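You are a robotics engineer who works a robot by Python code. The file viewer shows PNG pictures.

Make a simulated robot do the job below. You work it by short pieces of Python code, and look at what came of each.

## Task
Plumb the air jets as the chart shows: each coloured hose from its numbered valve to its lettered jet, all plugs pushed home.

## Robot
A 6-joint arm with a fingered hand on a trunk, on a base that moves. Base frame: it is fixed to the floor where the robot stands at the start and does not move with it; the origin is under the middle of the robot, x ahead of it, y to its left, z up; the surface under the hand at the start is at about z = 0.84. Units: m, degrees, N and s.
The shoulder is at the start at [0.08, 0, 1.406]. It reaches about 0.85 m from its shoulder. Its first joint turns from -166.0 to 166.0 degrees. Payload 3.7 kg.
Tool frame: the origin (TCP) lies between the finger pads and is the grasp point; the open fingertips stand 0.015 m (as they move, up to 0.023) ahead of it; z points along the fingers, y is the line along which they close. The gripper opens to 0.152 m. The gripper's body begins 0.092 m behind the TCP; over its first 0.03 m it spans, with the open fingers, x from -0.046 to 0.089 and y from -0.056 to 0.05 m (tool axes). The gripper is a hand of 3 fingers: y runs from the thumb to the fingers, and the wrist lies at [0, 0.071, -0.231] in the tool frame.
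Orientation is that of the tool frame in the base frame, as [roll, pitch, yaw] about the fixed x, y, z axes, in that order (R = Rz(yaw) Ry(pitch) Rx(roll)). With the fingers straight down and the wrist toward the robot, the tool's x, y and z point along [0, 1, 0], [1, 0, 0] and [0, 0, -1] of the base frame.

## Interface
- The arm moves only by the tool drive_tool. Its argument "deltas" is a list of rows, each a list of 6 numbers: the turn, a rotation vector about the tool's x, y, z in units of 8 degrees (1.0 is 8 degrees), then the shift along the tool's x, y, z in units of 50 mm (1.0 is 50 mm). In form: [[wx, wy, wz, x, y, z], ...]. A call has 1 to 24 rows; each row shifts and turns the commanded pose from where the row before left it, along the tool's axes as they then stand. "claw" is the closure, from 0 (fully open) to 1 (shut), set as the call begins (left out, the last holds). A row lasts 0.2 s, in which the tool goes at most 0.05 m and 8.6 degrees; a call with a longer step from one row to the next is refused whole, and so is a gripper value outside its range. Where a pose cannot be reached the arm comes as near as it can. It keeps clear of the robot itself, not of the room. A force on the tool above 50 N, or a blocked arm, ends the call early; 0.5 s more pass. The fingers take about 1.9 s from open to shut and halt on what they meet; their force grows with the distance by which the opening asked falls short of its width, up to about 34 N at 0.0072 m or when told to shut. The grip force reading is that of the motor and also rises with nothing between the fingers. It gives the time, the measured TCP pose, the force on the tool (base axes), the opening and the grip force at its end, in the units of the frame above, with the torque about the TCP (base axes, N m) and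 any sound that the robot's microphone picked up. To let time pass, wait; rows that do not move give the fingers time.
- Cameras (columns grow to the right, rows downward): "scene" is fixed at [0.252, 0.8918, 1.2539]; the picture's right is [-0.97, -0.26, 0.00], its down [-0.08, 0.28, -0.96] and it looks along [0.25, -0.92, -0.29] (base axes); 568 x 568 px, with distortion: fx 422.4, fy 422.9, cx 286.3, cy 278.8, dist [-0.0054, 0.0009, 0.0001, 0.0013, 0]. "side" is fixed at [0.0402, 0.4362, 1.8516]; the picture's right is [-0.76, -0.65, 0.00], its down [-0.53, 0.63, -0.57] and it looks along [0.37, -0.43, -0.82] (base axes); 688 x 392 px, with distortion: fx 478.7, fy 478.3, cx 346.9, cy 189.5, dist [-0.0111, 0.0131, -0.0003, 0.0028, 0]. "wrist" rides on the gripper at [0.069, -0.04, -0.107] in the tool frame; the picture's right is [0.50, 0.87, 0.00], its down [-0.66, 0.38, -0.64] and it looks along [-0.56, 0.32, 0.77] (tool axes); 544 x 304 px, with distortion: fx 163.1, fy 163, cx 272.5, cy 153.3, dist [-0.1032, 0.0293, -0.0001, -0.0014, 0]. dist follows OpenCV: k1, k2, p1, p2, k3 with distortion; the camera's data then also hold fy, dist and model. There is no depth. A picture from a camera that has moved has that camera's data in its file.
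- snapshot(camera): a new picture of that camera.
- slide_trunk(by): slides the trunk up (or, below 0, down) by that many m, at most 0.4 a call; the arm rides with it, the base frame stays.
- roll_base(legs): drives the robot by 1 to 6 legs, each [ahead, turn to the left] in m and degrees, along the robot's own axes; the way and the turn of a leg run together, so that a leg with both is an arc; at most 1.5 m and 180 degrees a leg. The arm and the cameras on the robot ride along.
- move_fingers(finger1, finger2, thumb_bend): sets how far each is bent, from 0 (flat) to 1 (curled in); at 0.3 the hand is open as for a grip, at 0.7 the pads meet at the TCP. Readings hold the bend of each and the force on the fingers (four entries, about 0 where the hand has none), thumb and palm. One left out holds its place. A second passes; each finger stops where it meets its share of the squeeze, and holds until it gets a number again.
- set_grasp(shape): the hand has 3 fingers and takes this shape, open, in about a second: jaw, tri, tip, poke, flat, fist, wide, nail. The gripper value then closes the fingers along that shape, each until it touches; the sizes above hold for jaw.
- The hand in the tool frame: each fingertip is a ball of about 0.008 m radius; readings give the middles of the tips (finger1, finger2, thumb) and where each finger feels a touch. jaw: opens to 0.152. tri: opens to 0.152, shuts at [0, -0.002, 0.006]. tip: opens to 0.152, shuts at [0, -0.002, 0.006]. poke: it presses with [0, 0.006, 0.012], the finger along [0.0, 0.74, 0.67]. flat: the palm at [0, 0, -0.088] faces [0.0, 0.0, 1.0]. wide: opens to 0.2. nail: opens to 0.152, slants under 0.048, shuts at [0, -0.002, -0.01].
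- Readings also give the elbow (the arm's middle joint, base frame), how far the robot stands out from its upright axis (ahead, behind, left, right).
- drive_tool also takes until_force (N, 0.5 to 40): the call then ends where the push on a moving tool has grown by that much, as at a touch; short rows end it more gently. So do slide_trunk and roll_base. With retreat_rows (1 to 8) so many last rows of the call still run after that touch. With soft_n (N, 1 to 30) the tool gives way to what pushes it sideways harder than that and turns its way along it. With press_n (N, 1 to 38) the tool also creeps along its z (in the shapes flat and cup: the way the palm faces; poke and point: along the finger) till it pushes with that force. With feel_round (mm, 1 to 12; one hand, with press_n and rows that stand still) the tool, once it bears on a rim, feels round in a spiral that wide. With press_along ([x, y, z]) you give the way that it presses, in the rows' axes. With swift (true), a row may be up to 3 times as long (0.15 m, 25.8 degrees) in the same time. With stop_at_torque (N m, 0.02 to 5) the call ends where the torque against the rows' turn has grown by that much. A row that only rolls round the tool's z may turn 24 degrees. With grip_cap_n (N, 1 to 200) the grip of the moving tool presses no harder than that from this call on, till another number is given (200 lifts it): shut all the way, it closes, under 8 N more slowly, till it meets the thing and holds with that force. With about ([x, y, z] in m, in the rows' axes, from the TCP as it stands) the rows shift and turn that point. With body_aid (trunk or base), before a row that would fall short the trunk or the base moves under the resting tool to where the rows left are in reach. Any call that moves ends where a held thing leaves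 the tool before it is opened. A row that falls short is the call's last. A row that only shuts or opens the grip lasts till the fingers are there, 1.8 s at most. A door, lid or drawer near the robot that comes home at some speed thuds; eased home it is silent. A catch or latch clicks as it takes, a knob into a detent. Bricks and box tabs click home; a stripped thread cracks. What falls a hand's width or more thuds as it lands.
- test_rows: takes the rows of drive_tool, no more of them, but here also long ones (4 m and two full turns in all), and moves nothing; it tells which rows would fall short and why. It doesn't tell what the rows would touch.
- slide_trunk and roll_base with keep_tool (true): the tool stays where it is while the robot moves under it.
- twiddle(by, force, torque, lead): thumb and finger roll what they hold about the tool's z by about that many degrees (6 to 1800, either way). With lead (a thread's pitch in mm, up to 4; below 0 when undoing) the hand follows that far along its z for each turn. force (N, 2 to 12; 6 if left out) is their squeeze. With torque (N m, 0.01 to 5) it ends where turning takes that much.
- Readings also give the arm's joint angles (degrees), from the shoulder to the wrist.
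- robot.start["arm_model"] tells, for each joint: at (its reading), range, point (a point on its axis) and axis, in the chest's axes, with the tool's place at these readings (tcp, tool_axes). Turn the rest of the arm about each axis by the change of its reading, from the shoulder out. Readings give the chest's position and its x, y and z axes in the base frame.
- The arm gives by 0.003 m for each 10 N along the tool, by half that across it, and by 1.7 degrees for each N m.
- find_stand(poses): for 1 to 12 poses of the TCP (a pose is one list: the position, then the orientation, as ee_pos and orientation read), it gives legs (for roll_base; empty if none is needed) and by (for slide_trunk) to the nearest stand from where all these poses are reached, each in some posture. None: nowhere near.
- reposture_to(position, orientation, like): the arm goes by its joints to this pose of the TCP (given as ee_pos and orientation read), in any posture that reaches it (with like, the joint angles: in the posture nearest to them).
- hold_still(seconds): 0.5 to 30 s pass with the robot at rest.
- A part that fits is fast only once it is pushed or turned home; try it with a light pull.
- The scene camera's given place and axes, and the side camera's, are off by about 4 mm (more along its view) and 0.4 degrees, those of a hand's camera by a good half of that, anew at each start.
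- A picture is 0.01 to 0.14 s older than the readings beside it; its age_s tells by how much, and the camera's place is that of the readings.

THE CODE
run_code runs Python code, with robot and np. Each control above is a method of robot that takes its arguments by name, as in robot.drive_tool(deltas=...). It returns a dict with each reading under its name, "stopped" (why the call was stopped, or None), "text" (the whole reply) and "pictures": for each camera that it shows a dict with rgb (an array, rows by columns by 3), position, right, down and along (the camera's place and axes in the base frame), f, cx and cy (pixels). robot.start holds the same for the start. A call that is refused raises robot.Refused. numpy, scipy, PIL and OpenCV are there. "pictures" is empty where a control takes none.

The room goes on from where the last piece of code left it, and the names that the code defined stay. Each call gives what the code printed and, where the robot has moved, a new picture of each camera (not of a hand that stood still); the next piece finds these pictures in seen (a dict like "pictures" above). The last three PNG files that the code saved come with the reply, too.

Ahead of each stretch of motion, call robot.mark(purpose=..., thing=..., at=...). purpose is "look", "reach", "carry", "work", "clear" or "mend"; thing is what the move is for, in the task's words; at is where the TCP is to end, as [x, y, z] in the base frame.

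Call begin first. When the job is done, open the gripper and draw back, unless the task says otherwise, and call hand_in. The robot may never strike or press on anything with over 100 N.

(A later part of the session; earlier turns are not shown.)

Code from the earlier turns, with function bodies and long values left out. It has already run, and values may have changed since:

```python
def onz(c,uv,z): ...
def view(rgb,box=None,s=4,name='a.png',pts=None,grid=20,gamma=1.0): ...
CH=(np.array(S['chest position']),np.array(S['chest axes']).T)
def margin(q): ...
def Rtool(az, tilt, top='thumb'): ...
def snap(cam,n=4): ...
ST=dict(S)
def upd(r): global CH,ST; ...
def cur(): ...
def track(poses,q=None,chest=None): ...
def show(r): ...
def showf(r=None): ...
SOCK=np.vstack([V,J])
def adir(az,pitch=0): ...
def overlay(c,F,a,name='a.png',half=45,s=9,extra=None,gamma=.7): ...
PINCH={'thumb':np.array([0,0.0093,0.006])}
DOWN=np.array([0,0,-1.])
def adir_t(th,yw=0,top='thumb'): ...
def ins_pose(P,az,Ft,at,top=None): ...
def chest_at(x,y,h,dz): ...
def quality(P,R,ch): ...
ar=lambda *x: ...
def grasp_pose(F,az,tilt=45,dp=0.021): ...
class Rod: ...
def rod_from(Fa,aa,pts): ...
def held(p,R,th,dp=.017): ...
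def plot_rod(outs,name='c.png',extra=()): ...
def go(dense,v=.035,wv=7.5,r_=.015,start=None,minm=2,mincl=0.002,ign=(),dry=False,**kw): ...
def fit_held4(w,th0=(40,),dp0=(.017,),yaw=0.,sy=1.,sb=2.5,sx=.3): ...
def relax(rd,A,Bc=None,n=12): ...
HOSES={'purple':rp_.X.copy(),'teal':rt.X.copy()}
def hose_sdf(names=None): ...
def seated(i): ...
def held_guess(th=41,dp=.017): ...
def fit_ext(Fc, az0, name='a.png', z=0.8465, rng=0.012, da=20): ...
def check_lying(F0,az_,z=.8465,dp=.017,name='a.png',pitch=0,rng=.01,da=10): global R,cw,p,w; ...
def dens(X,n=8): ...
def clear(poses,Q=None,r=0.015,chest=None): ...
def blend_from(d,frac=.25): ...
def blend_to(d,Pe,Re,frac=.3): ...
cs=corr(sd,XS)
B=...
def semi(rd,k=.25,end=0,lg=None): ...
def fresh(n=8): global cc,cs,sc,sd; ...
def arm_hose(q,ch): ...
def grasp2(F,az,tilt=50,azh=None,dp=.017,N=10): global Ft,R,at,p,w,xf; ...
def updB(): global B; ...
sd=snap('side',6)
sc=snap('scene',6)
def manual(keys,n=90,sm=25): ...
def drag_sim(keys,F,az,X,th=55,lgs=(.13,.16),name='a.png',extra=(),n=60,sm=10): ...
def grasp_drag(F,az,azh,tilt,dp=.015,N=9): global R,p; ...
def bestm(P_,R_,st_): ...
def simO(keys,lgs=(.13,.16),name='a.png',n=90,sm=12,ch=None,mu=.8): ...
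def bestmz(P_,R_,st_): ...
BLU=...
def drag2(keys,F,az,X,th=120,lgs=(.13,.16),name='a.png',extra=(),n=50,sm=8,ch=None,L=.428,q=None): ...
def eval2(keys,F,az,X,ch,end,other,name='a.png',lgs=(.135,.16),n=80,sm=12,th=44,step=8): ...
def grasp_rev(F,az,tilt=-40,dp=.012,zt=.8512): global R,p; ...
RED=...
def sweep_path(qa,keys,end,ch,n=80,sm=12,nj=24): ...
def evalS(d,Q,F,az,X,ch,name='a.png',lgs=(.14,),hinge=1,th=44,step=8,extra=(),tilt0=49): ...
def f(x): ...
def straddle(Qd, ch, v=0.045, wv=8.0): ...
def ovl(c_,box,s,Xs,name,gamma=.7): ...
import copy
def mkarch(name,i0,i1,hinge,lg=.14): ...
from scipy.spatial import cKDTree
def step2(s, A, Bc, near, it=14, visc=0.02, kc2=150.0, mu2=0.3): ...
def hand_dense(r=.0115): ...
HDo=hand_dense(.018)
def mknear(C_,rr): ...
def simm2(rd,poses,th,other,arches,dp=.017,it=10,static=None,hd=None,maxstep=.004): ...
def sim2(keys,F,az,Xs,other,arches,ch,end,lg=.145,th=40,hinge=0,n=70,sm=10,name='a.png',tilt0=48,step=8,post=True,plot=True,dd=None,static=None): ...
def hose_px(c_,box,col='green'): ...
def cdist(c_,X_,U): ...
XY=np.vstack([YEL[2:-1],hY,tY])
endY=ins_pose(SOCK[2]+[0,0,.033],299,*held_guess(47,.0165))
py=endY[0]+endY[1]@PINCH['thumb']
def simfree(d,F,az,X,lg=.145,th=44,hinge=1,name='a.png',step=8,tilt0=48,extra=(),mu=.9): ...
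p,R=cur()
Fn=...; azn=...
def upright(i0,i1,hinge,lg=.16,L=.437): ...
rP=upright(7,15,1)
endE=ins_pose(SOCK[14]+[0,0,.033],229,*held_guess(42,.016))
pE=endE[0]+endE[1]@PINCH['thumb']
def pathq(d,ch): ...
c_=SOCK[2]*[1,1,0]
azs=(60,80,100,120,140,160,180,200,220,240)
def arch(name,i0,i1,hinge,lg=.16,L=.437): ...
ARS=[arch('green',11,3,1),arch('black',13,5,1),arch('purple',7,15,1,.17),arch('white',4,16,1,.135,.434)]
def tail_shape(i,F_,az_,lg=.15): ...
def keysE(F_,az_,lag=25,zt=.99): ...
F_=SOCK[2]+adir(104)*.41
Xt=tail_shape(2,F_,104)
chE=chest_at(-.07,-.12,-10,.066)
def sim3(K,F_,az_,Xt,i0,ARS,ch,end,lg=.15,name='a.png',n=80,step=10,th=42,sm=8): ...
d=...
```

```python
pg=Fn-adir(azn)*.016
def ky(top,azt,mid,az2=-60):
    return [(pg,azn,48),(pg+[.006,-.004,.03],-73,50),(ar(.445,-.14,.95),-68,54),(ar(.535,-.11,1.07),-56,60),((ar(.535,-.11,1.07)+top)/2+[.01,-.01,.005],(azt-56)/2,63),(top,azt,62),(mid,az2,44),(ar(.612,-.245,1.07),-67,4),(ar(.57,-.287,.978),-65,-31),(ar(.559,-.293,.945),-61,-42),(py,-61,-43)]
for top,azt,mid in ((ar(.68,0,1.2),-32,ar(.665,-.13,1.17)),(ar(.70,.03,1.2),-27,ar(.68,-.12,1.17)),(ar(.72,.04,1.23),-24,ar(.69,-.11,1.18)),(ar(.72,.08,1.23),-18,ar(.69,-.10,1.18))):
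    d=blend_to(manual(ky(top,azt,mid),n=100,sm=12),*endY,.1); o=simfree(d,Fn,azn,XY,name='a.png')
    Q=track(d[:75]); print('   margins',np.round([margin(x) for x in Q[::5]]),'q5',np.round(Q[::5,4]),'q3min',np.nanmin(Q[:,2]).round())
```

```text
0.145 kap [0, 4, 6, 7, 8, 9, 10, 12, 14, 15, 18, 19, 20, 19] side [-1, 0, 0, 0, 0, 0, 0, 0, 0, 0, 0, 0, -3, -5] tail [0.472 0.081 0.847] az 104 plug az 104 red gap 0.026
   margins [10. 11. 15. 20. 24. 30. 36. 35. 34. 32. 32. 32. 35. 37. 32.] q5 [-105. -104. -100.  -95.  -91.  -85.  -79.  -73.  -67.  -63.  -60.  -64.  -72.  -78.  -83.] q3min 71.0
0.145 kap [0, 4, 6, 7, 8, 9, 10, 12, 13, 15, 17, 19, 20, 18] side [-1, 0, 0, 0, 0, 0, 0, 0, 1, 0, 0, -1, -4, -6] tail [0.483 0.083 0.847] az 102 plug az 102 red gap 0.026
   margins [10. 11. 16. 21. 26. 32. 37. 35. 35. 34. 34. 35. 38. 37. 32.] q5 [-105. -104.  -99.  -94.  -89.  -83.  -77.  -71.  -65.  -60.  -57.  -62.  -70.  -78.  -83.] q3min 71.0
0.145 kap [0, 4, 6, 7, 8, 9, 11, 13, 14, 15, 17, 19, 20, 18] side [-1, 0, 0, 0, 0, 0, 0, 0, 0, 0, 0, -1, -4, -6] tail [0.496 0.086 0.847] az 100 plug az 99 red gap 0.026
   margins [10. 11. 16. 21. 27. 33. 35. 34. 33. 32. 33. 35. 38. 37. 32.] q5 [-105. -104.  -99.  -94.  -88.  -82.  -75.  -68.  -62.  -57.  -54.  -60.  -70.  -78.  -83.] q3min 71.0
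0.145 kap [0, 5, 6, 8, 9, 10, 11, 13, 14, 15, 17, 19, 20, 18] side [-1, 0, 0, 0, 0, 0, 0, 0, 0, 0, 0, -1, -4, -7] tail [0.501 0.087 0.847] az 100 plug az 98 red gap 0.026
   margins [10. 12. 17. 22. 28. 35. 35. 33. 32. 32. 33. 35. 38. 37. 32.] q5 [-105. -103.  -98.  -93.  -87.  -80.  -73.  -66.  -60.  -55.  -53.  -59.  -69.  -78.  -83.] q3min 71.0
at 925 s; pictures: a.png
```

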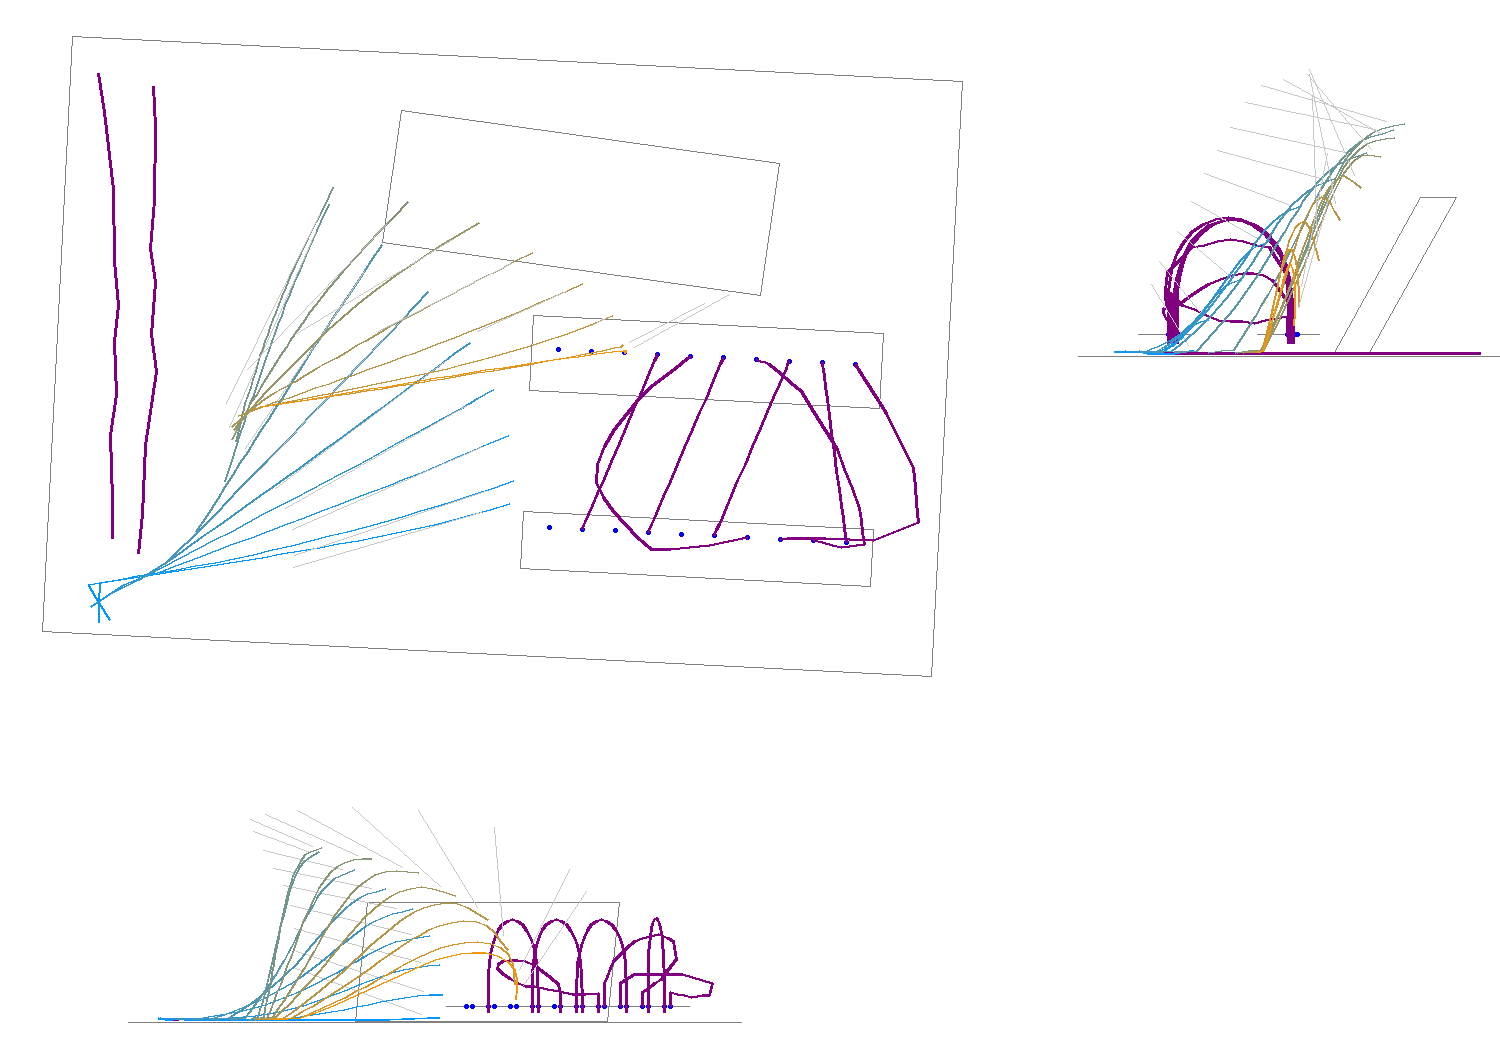

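```python
def simend(d,ARS,th=46,name='b.png',up=True):
    ar_=copy.deepcopy(ARS); fin=[(d[-1][0]-[0,0,.033*k/4],d[-1][1]) for k in range(1,5)]
    o=simm2(None,list(d)+fin,th,None,ar_)
    for x in o[::4]+[o[-1]]: print('  ',np.round(x[0],3),[np.round(a[12],2).tolist() for a in x[3]],'green near V4',np.round(x[3][0][-6]-SOCK[3],3))
    return o,ar_
KYf=ky(ar(.70,.03,1.2),-27,ar(.68,-.12,1.17))
for lean in (299,308):
    e_=ins_pose(SOCK[2]+[0,0,.033],lean,*held_guess(48,.0165)); d=blend_to(manual(KYf,n=100,sm=12),*e_,.2)
    print(lean,bestmz(*e_,(B[0],B[1],-15)),clear([(e_[0]-[0,0,.033],e_[1])],np.array([quality(*e_,chest_at(B[0],B[1],-15,-.1))[1]]),.013,chest_at(B[0],B[1],-15,-.1)))
    o,ar_=simend(d[76:],ARS)
    back=[(o[-1][0]+[0,0,.01*k],o[-1][1]) for k in range(1,8)]+[x for x in d[::-1][8:30]]
    o2=simm2(None,[o[-1][:2]]+back+[back[-1]]*20,46,None,ar_,hd=HDo); print('after',[np.round(a[12],2).tolist() for a in o2[-1][3]])
```

```text
299  15[-0.08,-0.01] {'table': (0.0401, 0, 0), 'valve': (0.0047, 0, 0), 'chart': (0.0355, 0, 12), 'plugs': (0.0054, 0, 9)}
   [ 0.642 -0.198  1.12 ] [[0.46, -0.29, 1.07], [0.45, -0.36, 1.07], [0.45, -0.44, 1.07], [0.42, -0.27, 0.96]] green near V4 [-0.007  0.003  0.094]
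   [ 0.626 -0.229  1.095] [[0.46, -0.29, 1.07], [0.45, -0.36, 1.07], [0.45, -0.44, 1.07], [0.42, -0.27, 0.96]] green near V4 [-0.007  0.003  0.094]
   [ 0.611 -0.255  1.066] [[0.46, -0.29, 1.07], [0.45, -0.36, 1.07], [0.45, -0.44, 1.07], [0.42, -0.27, 0.96]] green near V4 [-0.007  0.003  0.094]
   [ 0.595 -0.274  1.03 ] [[0.46, -0.29, 1.07], [0.45, -0.36, 1.07], [0.45, -0.44, 1.07], [0.42, -0.27, 0.96]] green near V4 [-0.007  0.003  0.094]
   [ 0.581 -0.29   0.993] [[0.46, -0.29, 1.07], [0.45, -0.36, 1.07], [0.45, -0.44, 1.07], [0.42, -0.27, 0.96]] green near V4 [-0.007  0.003  0.094]
   [ 0.569 -0.301  0.953] [[0.45, -0.31, 1.06], [0.45, -0.36, 1.07], [0.45, -0.44, 1.07], [0.42, -0.27, 0.96]] green near V4 [-0.013 -0.01   0.092]
   [ 0.565 -0.305  0.914] [[0.44, -0.34, 1.05], [0.45, -0.36, 1.07], [0.45, -0.44, 1.07], [0.42, -0.27, 0.96]] green near V4 [-0.016 -0.029  0.085]
   [ 0.565 -0.305  0.889] [[0.43, -0.36, 1.04], [0.45, -0.36, 1.07], [0.45, -0.44, 1.07], [0.41, -0.27, 0.95]] green near V4 [-0.017 -0.04   0.077]
after [[0.46, -0.29, 1.07], [0.45, -0.36, 1.07], [0.45, -0.44, 1.07], [0.42, -0.27, 0.96]]
308   8[-0.08,-0.05] {'table': (0.0401, 0, 0), 'valve': (0.0047, 0, 0), 'chart': (0.0246, 0, 12), 'plugs': (0.0045, 0, 1)}
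   [ 0.642 -0.198  1.12 ] [[0.46, -0.29, 1.07], [0.45, -0.36, 1.07], [0.45, -0.44, 1.07], [0.42, -0.27, 0.96]] green near V4 [-0.007  0.003  0.094]
   [ 0.626 -0.229  1.095] [[0.46, -0.29, 1.07], [0.45, -0.36, 1.07], [0.45, -0.44, 1.07], [0.42, -0.27, 0.96]] green near V4 [-0.007  0.003  0.094]
   [ 0.611 -0.255  1.066] [[0.46, -0.29, 1.07], [0.45, -0.36, 1.07], [0.45, -0.44, 1.07], [0.42, -0.27, 0.96]] green near V4 [-0.007  0.003  0.094]
   [ 0.596 -0.274  1.03 ] [[0.46, -0.29, 1.07], [0.45, -0.36, 1.07], [0.45, -0.44, 1.07], [0.42, -0.27, 0.96]] green near V4 [-0.007  0.003  0.094]
   [ 0.582 -0.289  0.993] [[0.46, -0.29, 1.07], [0.45, -0.36, 1.07], [0.45, -0.44, 1.07], [0.42, -0.27, 0.96]] green near V4 [-0.007  0.003  0.094]
   [ 0.571 -0.299  0.953] [[0.45, -0.31, 1.06], [0.45, -0.36, 1.07], [0.45, -0.44, 1.07], [0.42, -0.27, 0.96]] green near V4 [-0.012 -0.009  0.092]
   [ 0.566 -0.304  0.914] [[0.44, -0.34, 1.06], [0.45, -0.36, 1.07], [0.45, -0.44, 1.07], [0.42, -0.27, 0.96]] green near V4 [-0.016 -0.025  0.087]
   [ 0.566 -0.304  0.889] [[0.44, -0.36, 1.04], [0.45, -0.36, 1.07], [0.45, -0.44, 1.07], [0.42, -0.27, 0.95]] green near V4 [-0.013 -0.042  0.077]
after [[0.46, -0.29, 1.07], [0.45, -0.36, 1.07], [0.45, -0.44, 1.07], [0.42, -0.27, 0.96]]
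at 925 s; pictures: none, as the robot has not moved
```

```python
Fn,azn=check_lying(Fn,azn,rng=.003,da=3)
robot.mark(purpose='reach',thing='near plug of the yellow hose',at=[float(v) for v in grasp_pose(Fn,azn,49,.016)[0]])
print(quality(*grasp_pose(Fn,azn,49.5,.016),CH)[0])
r=grasp2(Fn,azn,49.5,dp=.016,N=9)
```

```text
plug [ 0.385  -0.1519  0.8465] az -73.9 score 0.58 | hand az -74.2; tips behind front 15.5, side -3.6, above axis 25.3 mm
8.610609978293368
rows 2 margin 8.1 step 6.0 q3min 69 {'table': (0.002, 1, 1), 'jet': (0.0306, 0, 0), 'column': (0.0394, 0, 16)} qend [  -5.  -12.   70.  -78. -107.  -56.]
t 926.7 stop None pos [0.379, -0.1352, 0.8621] rpy [-130.7, 0.0, -164.0] F [0.7, -0.1, 0.0] w 0.0374 ff 0.1 q [-5.3, -12.8, 0.0, 70.7, -78.3, -106.7, -56.0] chest [0.1196, -0.0605, 1.4682]
t 928.0 stop None pos [0.38, -0.1358, 0.8607] rpy [-130.3, 0.1, -164.1] F [-1.1, 0.4, 11.7] w 0.0384 ff 6.0 q [-5.5, -12.2, 0.0, 69.2, -78.1, -106.8, -55.1] chest [0.1193, -0.0594, 1.4686]
bend [0.65, 0.65, 1.0] forces [6.2, 4.9, 0.1, 0.0, 0.0, 0.0] tips [[0.0146, 0.009, 0.0067], [-0.0161, 0.0087, 0.0082], [0.0, 0.0302, -0.0405]] {'touch': [[0.016, 0.0148, 0.0131], [-0.0169, 0.015, 0.013], None]}
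plug [ 0.3852 -0.1527  0.8465] az -73.0 score 0.61 | hand az -74.2; tips behind front 18.3, side 0.5, above axis 2.3 mm
bend [0.67, 0.67, 1.0] forces [12.5, 14.9, 0.0, 0.1, 0.0, 0.1] tips [[0.0128, 0.0068, 0.0049], [-0.0114, 0.0065, 0.0057], [0.0, 0.0302, -0.0405]] {'touch': [[0.0069, 0.0079, 0.0059], [-0.0089, 0.0084, 0.0073], None]}
[35.2 17.4  0.2 -0.9 -0.2] 0.6
at 929 s; pictures: scene, wrist, side, b.png, a.png
```

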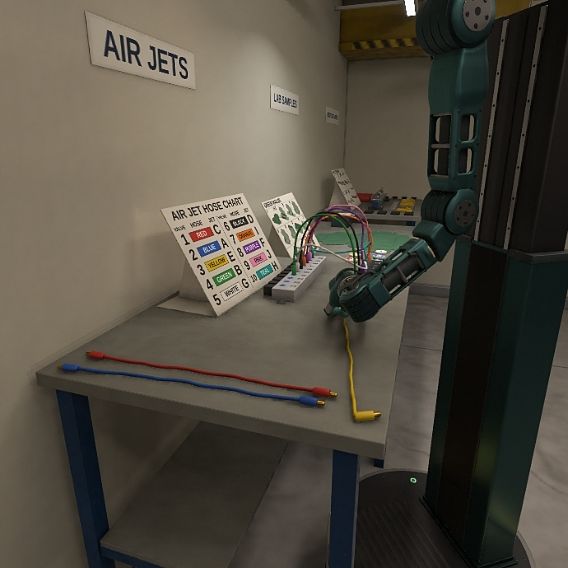

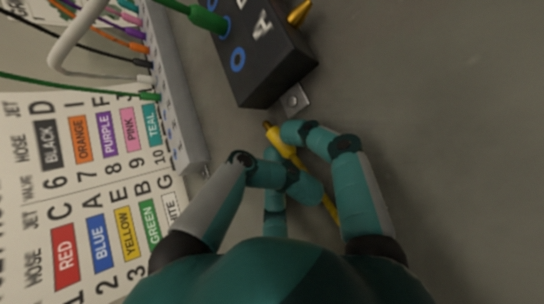

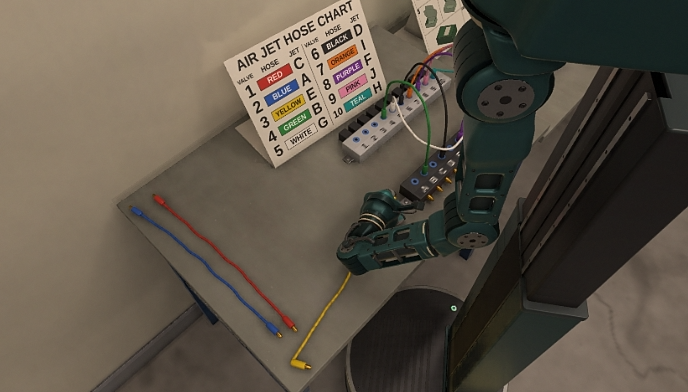

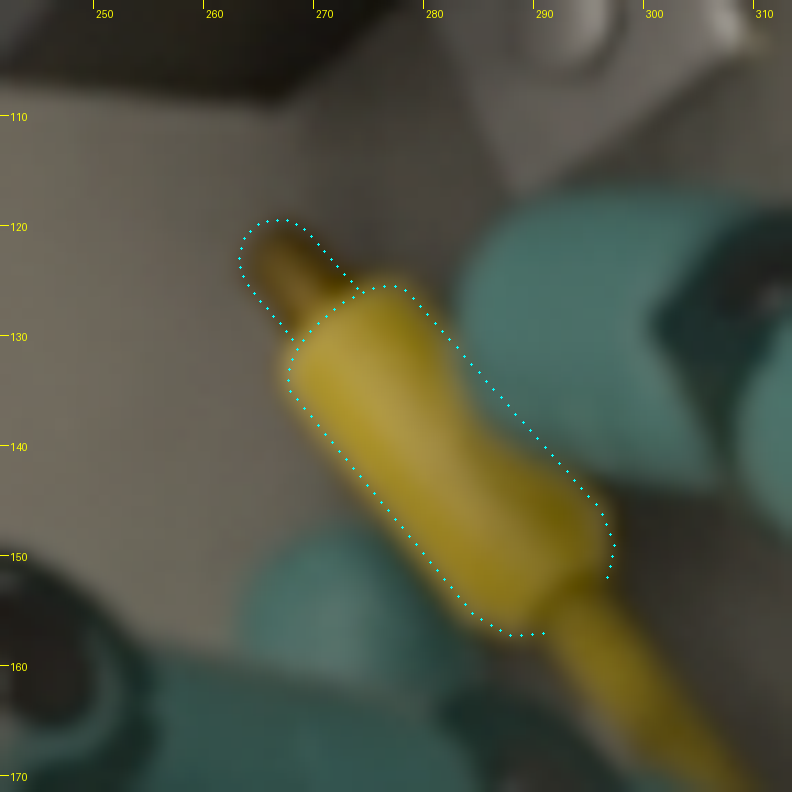

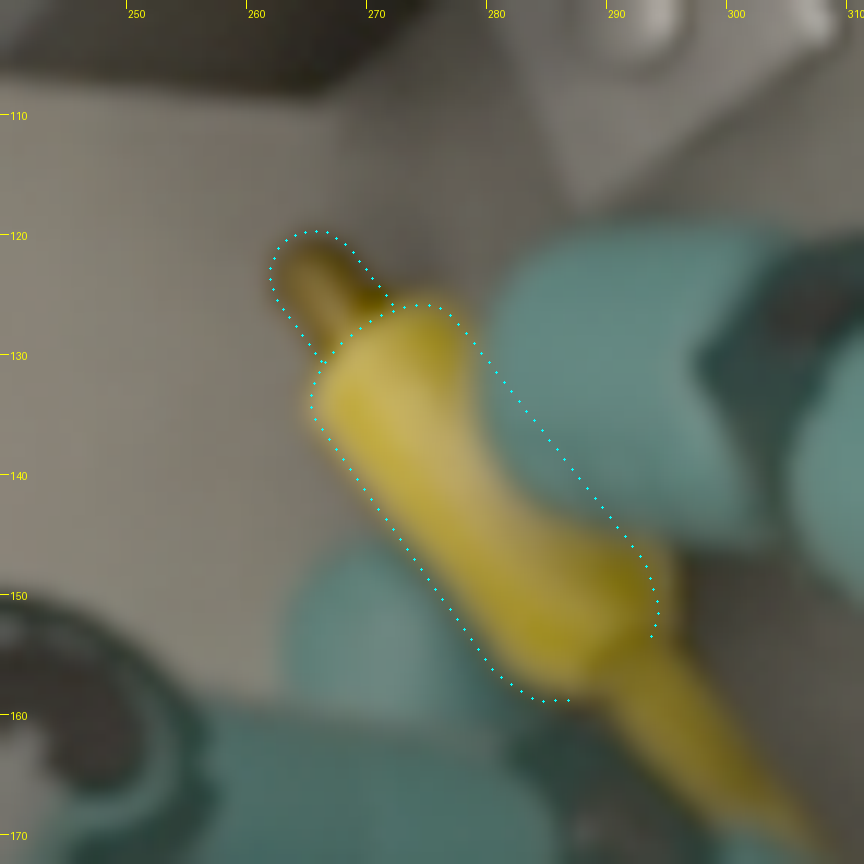

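```python
pg=p+R@PINCH['thumb']
KYf=ky(ar(.70,.03,1.2),-27,ar(.68,-.12,1.17)); KYf[0]=(pg,-74,49.5); KYf[1]=(pg+[.004,0,.032],-73,51)
dYc=blend_to(blend_from(manual(KYf,n=100,sm=12),.12),*endY,.1)
ch2=chest_at(B[0],B[1],-15,-.085); Q1=track(dYc); Q2=track(dYc[::-1],q=quality(*dYc[-1],ch2)[1],chest=ch2)[::-1]
for i in range(55,100,4): print(i,np.round(dYc[i][0],3),np.round(Q1[i]),round(margin(Q1[i])),np.round(Q2[i]),round(margin(Q2[i])),arm_hose(Q2[i],ch2))
print(clear(dYc[60:],Q2[60:],.014,ch2))
```

```text
55 [ 0.693 -0.008  1.203] [   6.   13.  112.  -78.  -62. -126.] 35 [ -49.   33.  119.  -75.  -74. -152.] 20 0.234
59 [ 0.689 -0.047  1.195] [  10.   16.  110.  -77.  -68. -128.] 37 [ -45.   36.  117.  -77.  -80. -153.] 19 0.23
63 [ 0.684 -0.088  1.187] [  15.   20.  108.  -75.  -75. -130.] 39 [ -40.   38.  114.  -78.  -86. -153.] 19 0.221
67 [ 0.675 -0.126  1.173] [  21.   22.  106.  -70.  -80. -132.] 35 [ -34.   40.  113.  -76.  -93. -154.] 18 0.205
71 [ 0.661 -0.159  1.151] [  28.   23.  107.  -60.  -83. -136.] 32 [ -27.   40.  115.  -69. -100. -156.] 15 0.18
75 [ 0.646 -0.19   1.127] [  36.   23.  107.  -50.  -87. -139.] 28 [ -19.   40.  117.  -60. -107. -158.] 8 0.148
79 [ 0.63  -0.221  1.102] [  44.   25.  104.  -39.  -89. -142.] 26 [ -10.   40.  116.  -49. -113. -158.] 2 0.111
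83 [ 0.614 -0.249  1.074] [  53.   27.   97.  -28.  -91. -145.] 24 [  -1.   40.  113.  -38. -118. -156.] -3 0.072
87 [ 0.599 -0.27   1.04 ] [  60.   31.   85.  -17.  -91. -147.] 24 [   8.   40.  106.  -24. -121. -153.] -6 0.036
91 [ 0.584 -0.286  1.002] [  67.   38.   64.   -8.  -88. -151.] 21 [  15.   41.   94.  -11. -120. -152.] -5 0.009
Traceback (most recent call last):
  File "code529", line 5, in <module>
    for i in range(55,100,4): print(i,np.round(dYc[i][0],3),np.round(Q1[i]),round(margin(Q1[i])),np.round(Q2[i]),round(margin(Q2[i])),arm_hose(Q2[i],ch2))
                                                                            ~~~~~^^^^^^^^^^^^^^^
ValueError: cannot convert float NaN to integer
at 929 s; pictures: none, as the robot has not moved
```

```python
endY=ins_pose(SOCK[2]+[0,0,.033],298,*held_guess(46,.0172))
dYc=blend_to(blend_from(manual(KYf,n=100,sm=12),.12),*endY,.1)
for h in (-15,-25):
  for dz in (.0,-.02,-.04):
    ch2=chest_at(B[0],B[1],h,dz); qe=quality(*dYc[-1],ch2)[1]
    if qe is None: print(h,dz,'no'); continue
    Q2=track(dYc[::-1],q=qe,chest=ch2)[::-1]; print(h,dz,np.round([margin(x) for x in Q2[60::4]]),np.round(Q2[-1]),round(float(quality(dYc[-1][0]-[0,0,.036],dYc[-1][1],ch2)[0]),1),min(arm_hose(q_,ch2) for q_ in Q2[60:]))
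print(np.round([margin(x) for x in Q1[:92:4]]))
```

```text
-15 0.0 [34. 30. 24. 19. 14. 10.  8.  7.  9. 16.] [  23.   48.   34.    2.  -88. -156.] -99.0 0.055
-15 -0.02 [30. 29. 23. 18. 12.  8.  5.  4.  6. 12.] [  23.   47.   42.    2.  -94. -156.] 3.5 0.04
-15 -0.04 [27. 26. 22. 16. 10.  5.  2.  1.  2.  8.] [  23.   46.   48.    2.  -99. -155.] 16.0 0.025
-25 0.0 [35. 29. 24. 19. 14. 10.  7.  7.  9. 15.] [  11.   47.   38.    3.  -90. -154.] -99.0 0.051
-25 -0.02 [32. 29. 23. 17. 12.  7.  4.  3.  5. 11.] [  11.   45.   45.    3.  -95. -154.] 9.6 0.035
-25 -0.04 [28. 28. 22. 16. 10.  5.  1.  0.  2.  7.] [  11.   45.   50.    3. -100. -154.] 17.6 0.02
[ 9.  9. 13. 18. 22. 26. 31. 36. 36. 35. 34. 34. 34. 34. 35. 37. 39. 34. 31. 28. 25. 24. 24.]
at 929 s; pictures: none, as the robot has not moved
```

```python
robot.mark(purpose='carry',thing='yellow hose to valve 3',at=[float(v) for v in endY[0]])
r=go(dYc[:67],.032,7,ign=('table',)); showf()
w=snap('wrist',6); Ft,at,xf,s_,c=fit_held4(w,th0=(36,42,48),dp0=(.017,)); print(np.round(xf,1),round(s_,2)); overlay(c,Ft,at,'a.png',half=36,s=12,gamma=.55)
if r is not None and r['stopped'] is None and min(ST['finger forces'][:2])>6:
    r=upd(robot.roll_base(legs=[[0,-50]],keep_tool=True)); show(r); updB()
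    r=upd(robot.slide_trunk(by=float(-.02-(CH[0][2]-1.4057)),keep_tool=True)); show(r); showf()
```

```text
rows 22 margin 8.3 step 7.5 q3min 73 {'table': (0.0134, 0, 1), 'jet': (0.0327, 0, 0), 'column': (0.0301, 2, 16)} qend [  19.   22.  106.  -72.  -79. -131.]
t 933.6 stop None pos [0.6783, -0.1165, 1.1737] rpy [-136.9, -0.3, -148.0] F [-0.8, 0.8, 0.2] w 0.0367 ff 10.4 q [18.9, 21.6, 0.0, 105.4, -72.3, -78.5, -130.3] chest [0.1197, -0.0601, 1.4679]
bend [0.68, 0.67, 1.0] forces [10.6, 9.8, 0.0, 0.0, 0.0, 0.0] tips [[0.0109, 0.006, 0.005], [-0.0135, 0.0075, 0.0056], [0.0, 0.0302, -0.0405]] {'touch': [[0.0068, 0.0063, 0.0063], [-0.0087, 0.0096, 0.0077], None]}
[41.9 17.8 -1.9 -1.2 -0.1] 0.6
t 943.2 stop None pos [0.678, -0.1201, 1.1748] rpy [-136.8, -0.4, -148.4] F [0.0, 1.0, -1.2] w 0.037 ff 10.4 q [-40.7, 23.5, 0.0, 102.2, -78.3, -85.6, -127.2] chest [0.1207, -0.0595, 1.4676]
base [  0.121  -0.06  -19.56 ]
t 945.1 stop None pos [0.6773, -0.1194, 1.1752] rpy [-136.8, -0.4, -148.4] F [0.1, 0.9, -0.9] w 0.0367 ff 9.8 q [-40.7, 31.3, 0.0, 109.0, -77.6, -88.7, -141.5] chest [0.1201, -0.0591, 1.3895]
bend [0.68, 0.67, 1.0] forces [10.5, 9.6, 0.1, 0.1, 0.0, 0.0] tips [[0.0109, 0.006, 0.005], [-0.0135, 0.0075, 0.0056], [0.0, 0.0302, -0.0405]] {'touch': [[0.0063, 0.0075, 0.0058], [-0.0082, 0.0086, 0.0067], None]}
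at 945 s; pictures: scene, wrist, side, a.png
```

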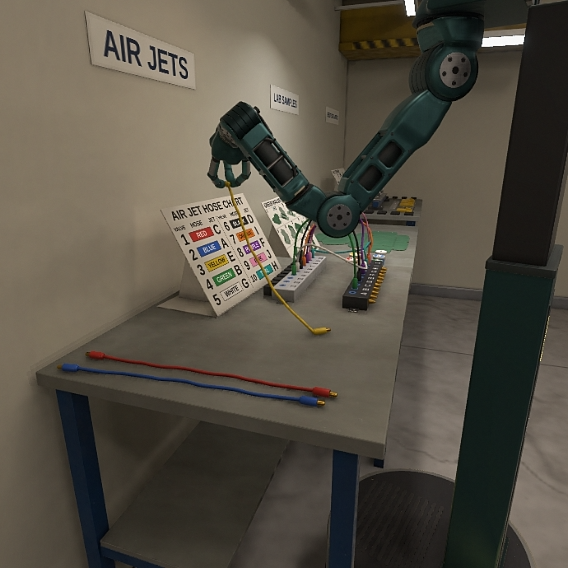

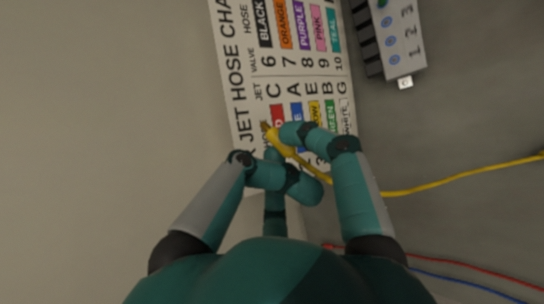

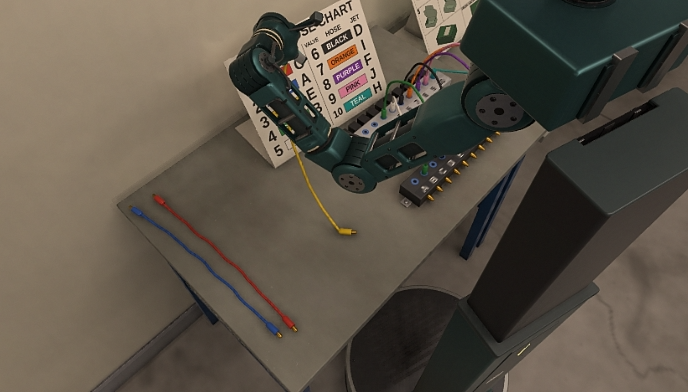

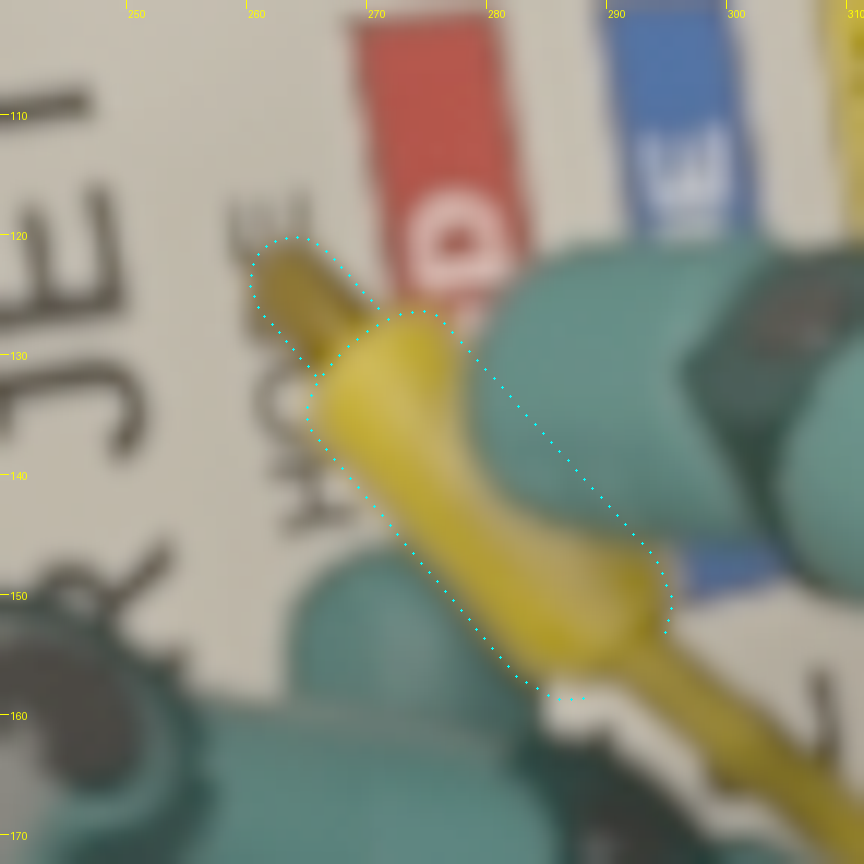

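```python
fresh(10)
view(sd['rgb'],(290,150,380,250),10,'a.png',gamma=.8); view(sc['rgb'],(260,280,350,350),12,'b.png',gamma=.8)
F0=onz(cs,(351.5,232.5),.8465); h0=onz(cs,(339,231.5),.8465); print(F0,h0,np.degrees(np.arctan2(*(F0-h0)[1::-1])))
Ft_,azt_=fit_ext(F0,210,'c.png',rng=.006,da=20)
```

```text
[ 0.3987 -0.0097  0.8465] [0.4231 0.0075 0.8465] -144.7665433174839
[ 0.4018 -0.0095  0.8465] 211.1 0.83
at 945 s; pictures: a.png, b.png, c.png
```

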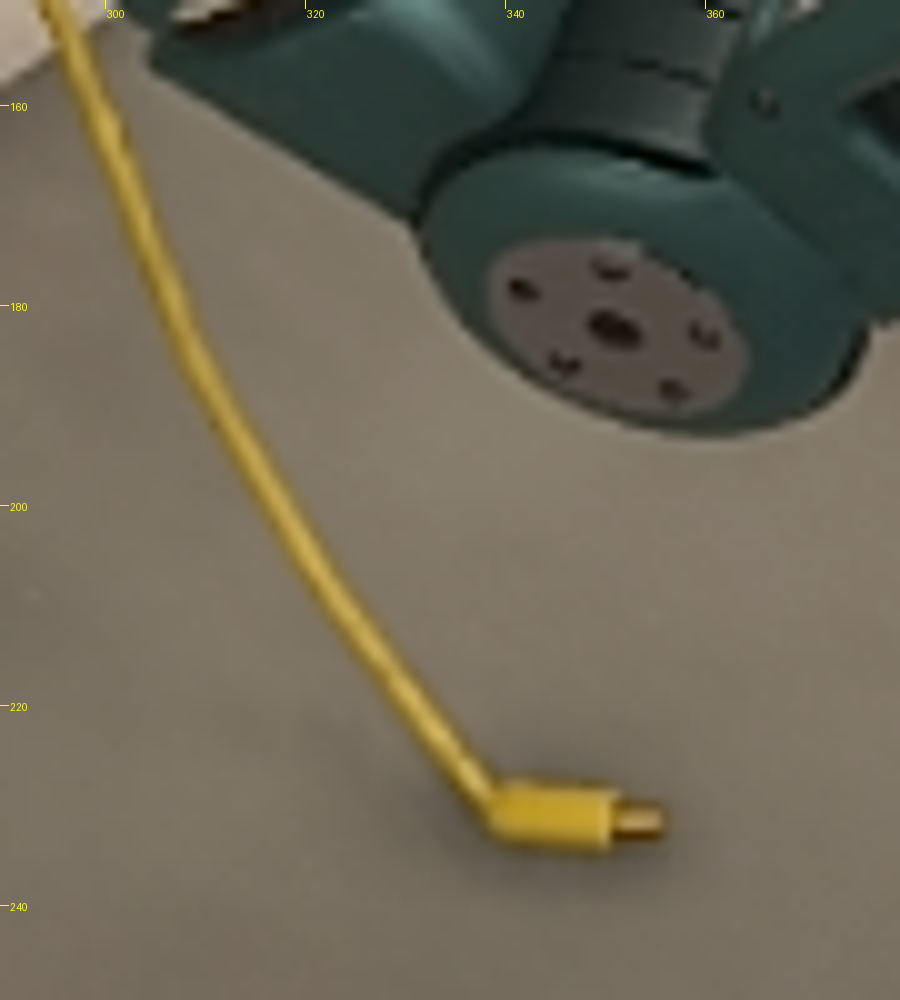

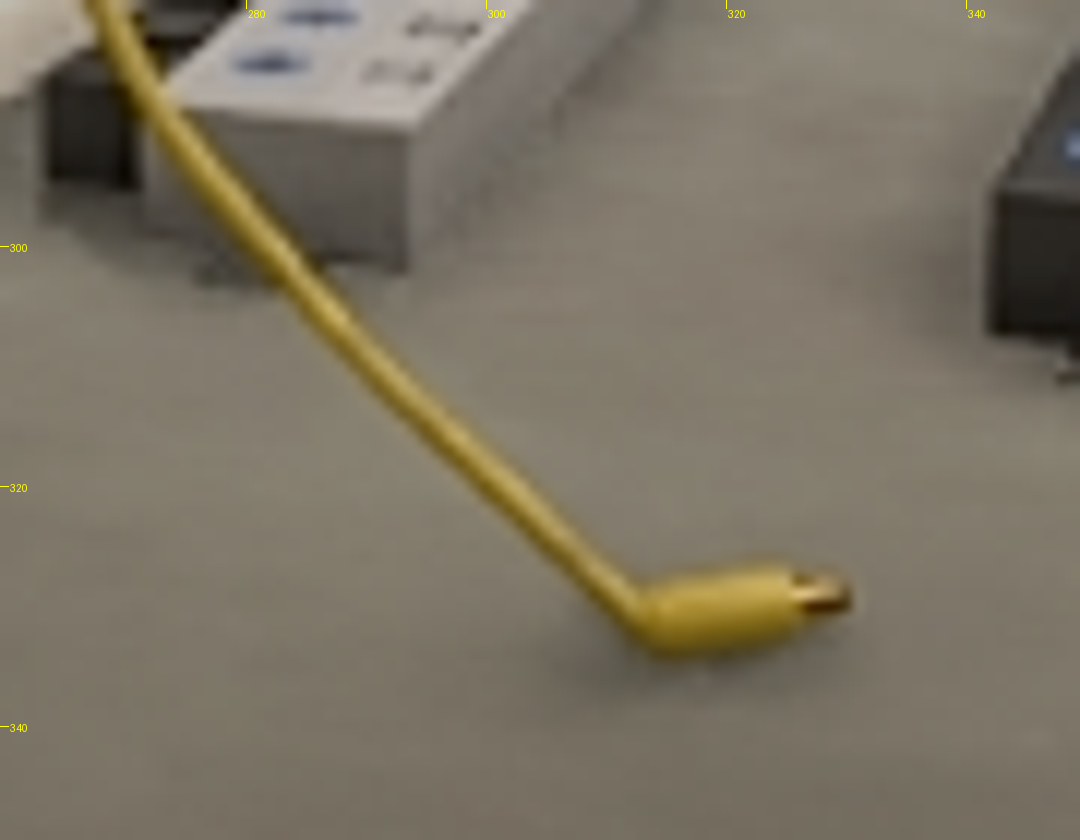

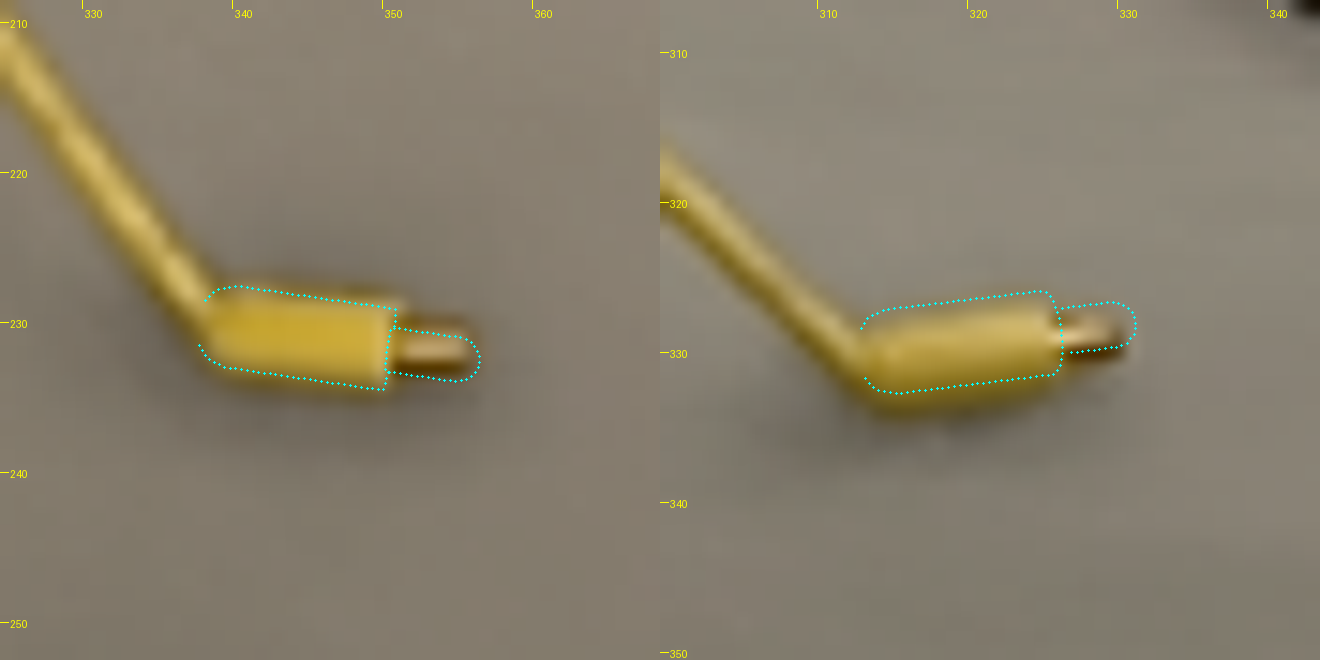

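```python
p,R=cur(); pg=p+R@PINCH['thumb']
Xn=np.array([p+R@(Ft-at*.06),ar(.60,-.06,1.08),ar(.54,-.02,.97),h0,F0+adir(211)*.015])
def simfrom(d,X0,lg=.13,th=43,name='a.png',step=8,mu=.9):
    rd=Rod(rod_from(p+R@Ft,R@at,X0),lg,.15,mu,.437); semi(rd,.0001,1); relax(rd,held(p,R,th),(Ft_,adir(211)),6); o=[]
    for p_,R_ in list(d)+[d[-1]]*4:
        rd.step(held(p_,R_,th),None,it=30); k=R_.T@rd.kap(); o.append((p_,R_,rd.X.copy(),k[0],k@adir_t(th+90)))
    Xf=o[-1][2]; a=Xf[-3]-Xf[-5]; oth=cKDTree(np.vstack([dens(RED,10),dens(BLU,10)]))
    print(lg,'kap',[int(x[3]) for x in o[::step]],'side',[int(x[4]) for x in o[::step]],'tail',np.round(Xf[-2],3),'az %.0f'%np.degrees(np.arctan2(a[1],a[0])),'plug az %.0f'%np.degrees(np.arctan2(*(Xf[-1]-Xf[-3])[1::-1])),'red gap %.3f'%min(oth.query(x[2])[0].min() for x in o))
    print('   pin',[np.round(x[2][-1],3).tolist() for x in o[::step]])
    if name: plot_rod(o[::7]+[o[-1]],name,extra=list(HOSES.values())+[RED,BLU])
    return o
endY=ins_pose(SOCK[2]+[0,0,.033],298,*held_guess(48,.0178)); py=endY[0]+endY[1]@PINCH['thumb']
KY2=[(pg,-58,43),(ar(.68,-.06,1.25),-50,60),(ar(.68,.03,1.315),-46,70),(ar(.675,.10,1.325),-46,72),(ar(.665,.09,1.30),-49,71),(ar(.645,-.01,1.235),-58,62),(ar(.625,-.13,1.16),-66,42),(ar(.60,-.24,1.06),-69,4),(ar(.57,-.287,.978),-66,-30),(ar(.559,-.293,.945),-62,-41),(py,-62,-42)]
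d=blend_to(blend_from(manual(KY2,n=110,sm=8),.1),*endY,.08); Q=track(d)
print(np.round([margin(x) for x in Q[::5]])); print(np.round(Q[::12])); print(clear(d,Q,.014,CH))
for lg in (.115,.145): o=simfrom(d,Xn,lg)
```

```text
[26. 29. 28. 28. 29. 30. 33. 37. 33. 31. 29. 27. 25. 22. 20. 16. 11.  8.  5.  4.  6. 11.]
[[ -41.   31.  109.  -78.  -89. -142.]
 [ -51.   32.  112.  -89.  -78. -144.]
 [ -61.   38.  106.  -99.  -74. -142.]
 [ -69.   44.   91. -110.  -79. -135.]
 [ -64.   37.   98. -107.  -85. -136.]
 [ -55.   32.  108.  -98.  -90. -140.]
 [ -41.   28.  116.  -82.  -96. -144.]
 [ -19.   28.  118.  -54. -107. -148.]
 [   4.   31.  102.  -20. -111. -147.]
 [  18.   47.   43.    3.  -96. -155.]]
{'valve': (0.0408, 109, 0), 'chart': (0.0562, 109, 12), 'plugs': (0.0193, 109, 10)}
0.115 kap [20, 20, 21, 20, 20, 19, 16, 12, 15, 17, 20, 22, 26, 25, 22] side [3, 3, 1, 1, 0, 0, 0, 2, 4, 3, 2, -1, -7, -13, -17] tail [0.608 0.107 0.847] az 85 plug az 78 red gap 0.083
   pin [[0.389, -0.017, 0.847], [0.426, -0.007, 0.844], [0.522, -0.001, 0.844], [0.582, 0.031, 0.844], [0.628, 0.122, 0.849], [0.626, 0.14, 0.844], [0.626, 0.14, 0.847], [0.626, 0.141, 0.847], [0.626, 0.141, 0.847], [0.627, 0.141, 0.847], [0.627, 0.141, 0.847], [0.627, 0.141, 0.847], [0.627, 0.141, 0.847], [0.614, 0.132, 0.847], [0.612, 0.129, 0.847]]
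0.145 kap [14, 15, 15, 14, 14, 13, 14, 9, 9, 10, 13, 18, 19, 18, 16] side [3, 2, 1, 0, 0, 0, 0, 0, 0, 0, 0, -3, -5, -9, -11] tail [0.583 0.09  0.847] az 89 plug az 85 red gap 0.063
   pin [[0.389, -0.016, 0.846], [0.439, -0.003, 0.844], [0.52, 0.015, 0.844], [0.59, 0.07, 0.844], [0.607, 0.144, 0.857], [0.603, 0.166, 0.844], [0.603, 0.166, 0.844], [0.608, 0.163, 0.847], [0.608, 0.163, 0.847], [0.609, 0.163, 0.847], [0.609, 0.163, 0.847], [0.598, 0.162, 0.846], [0.592, 0.14, 0.846], [0.587, 0.116, 0.846], [0.586, 0.112, 0.846]]
at 945 s; pictures: a.png
```

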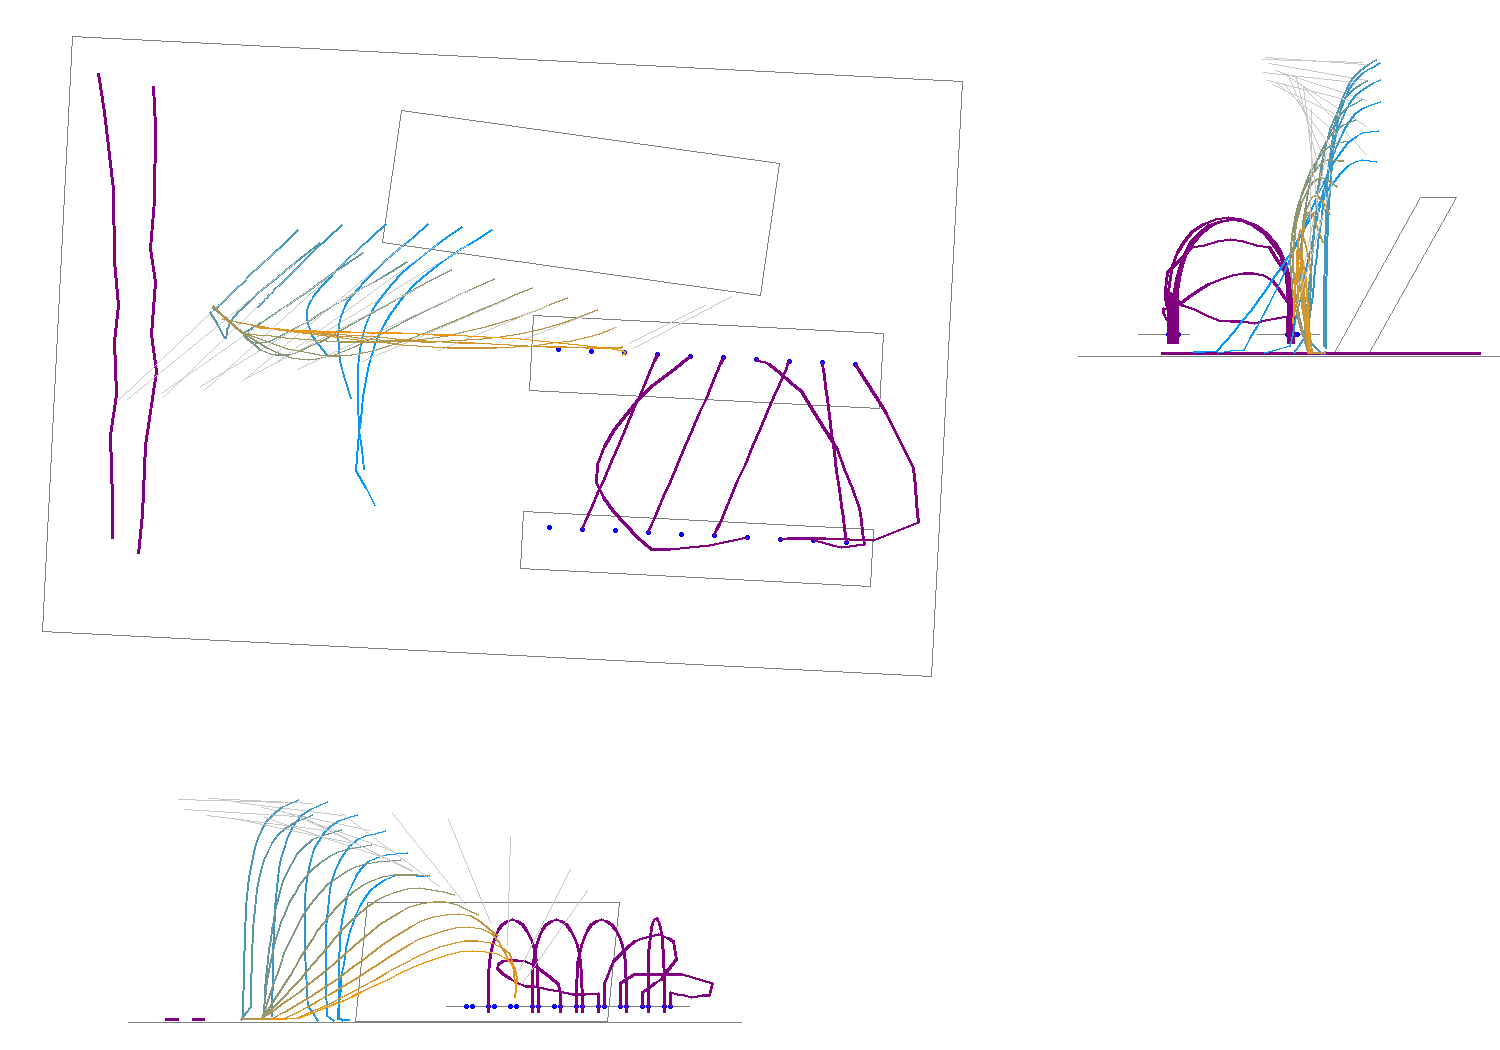

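```python
KY2=[(pg,-58,43),(ar(.665,-.06,1.25),-50,60),(ar(.645,.03,1.315),-45,70),(ar(.63,.10,1.33),-45,72),(ar(.622,.09,1.305),-48,71),(ar(.612,-.01,1.238),-57,62),(ar(.605,-.13,1.16),-66,42),(ar(.592,-.24,1.06),-68,4),(ar(.569,-.287,.978),-66,-30),(ar(.559,-.293,.945),-62,-41),(py,-62,-42)]
d=blend_to(blend_from(manual(KY2,n=110,sm=6),.1),*endY,.08); Q=track(d)
print(np.round([margin(x) for x in Q[::5]])); o=simfrom(d,Xn,.13,name=None)
itop=int(np.argmax([x[0][1] for x in d])); print(itop,d[itop][0])
if min(margin(x) for x in Q)>2:
    robot.mark(purpose='mend',thing='straighten the yellow hose\'s free end',at=[float(v) for v in d[itop][0]])
    r=go(d[:itop+1],.025,6); showf()
    fresh(6); view(sd['rgb'],(200,100,400,280),5,'a.png',gamma=.8); view(sc['rgb'],(170,220,350,390),6,'b.png',gamma=.8)
    w=snap('wrist',6); Ft,at,xf,s_,c=fit_held4(w,th0=(40,46),dp0=(.0175,)); print(np.round(xf,1),round(s_,2))
```

```text
[26. 28. 27. 26. 25. 26. 27. 30. 32. 31. 29. 27. 24. 22. 19. 16. 11.  7.  5.  4.  5. 11.]
0.13 kap [16, 17, 17, 17, 17, 15, 16, 10, 10, 12, 14, 17, 22, 22, 19] side [3, 3, 1, 0, 0, 0, 0, 0, 2, 3, 2, -1, -5, -9, -11] tail [0.56  0.101 0.847] az 92 plug az 88 red gap 0.074
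   pin [[0.389, -0.017, 0.847], [0.422, -0.006, 0.844], [0.501, 0.005, 0.844], [0.553, 0.041, 0.844], [0.577, 0.128, 0.856], [0.568, 0.154, 0.844], [0.568, 0.154, 0.844], [0.568, 0.154, 0.847], [0.568, 0.155, 0.847], [0.568, 0.155, 0.847], [0.569, 0.155, 0.847], [0.569, 0.156, 0.847], [0.564, 0.148, 0.846], [0.561, 0.127, 0.846], [0.56, 0.124, 0.847]]
37 [0.624  0.097  1.3292]
rows 13 margin 25.5 step 4.1 q3min 99 {} qend [ -73.   41.  100. -111.  -79. -141.]
t 948.3 stop None pos [0.6252, 0.0963, 1.3283] rpy [-108.6, 0.1, -136.3] F [-0.1, -0.7, -0.3] w 0.0367 ff 9.8 q [-73.3, 40.8, 0.0, 99.9, -111.2, -79.5, -140.6] chest [0.1202, -0.0592, 1.3895]
bend [0.68, 0.67, 1.0] forces [10.4, 9.7, 0.0, 0.0, 0.0, 0.0] tips [[0.0109, 0.006, 0.005], [-0.0135, 0.0075, 0.0056], [0.0, 0.0302, -0.0405]] {'touch': [[0.0042, 0.0072, 0.0058], [-0.0075, 0.0077, 0.0074], None]}
[48.5 17.2 -2.2 -0.7 -0.1] 0.6
at 951 s; pictures: scene, wrist, side, a.png, b.png
```

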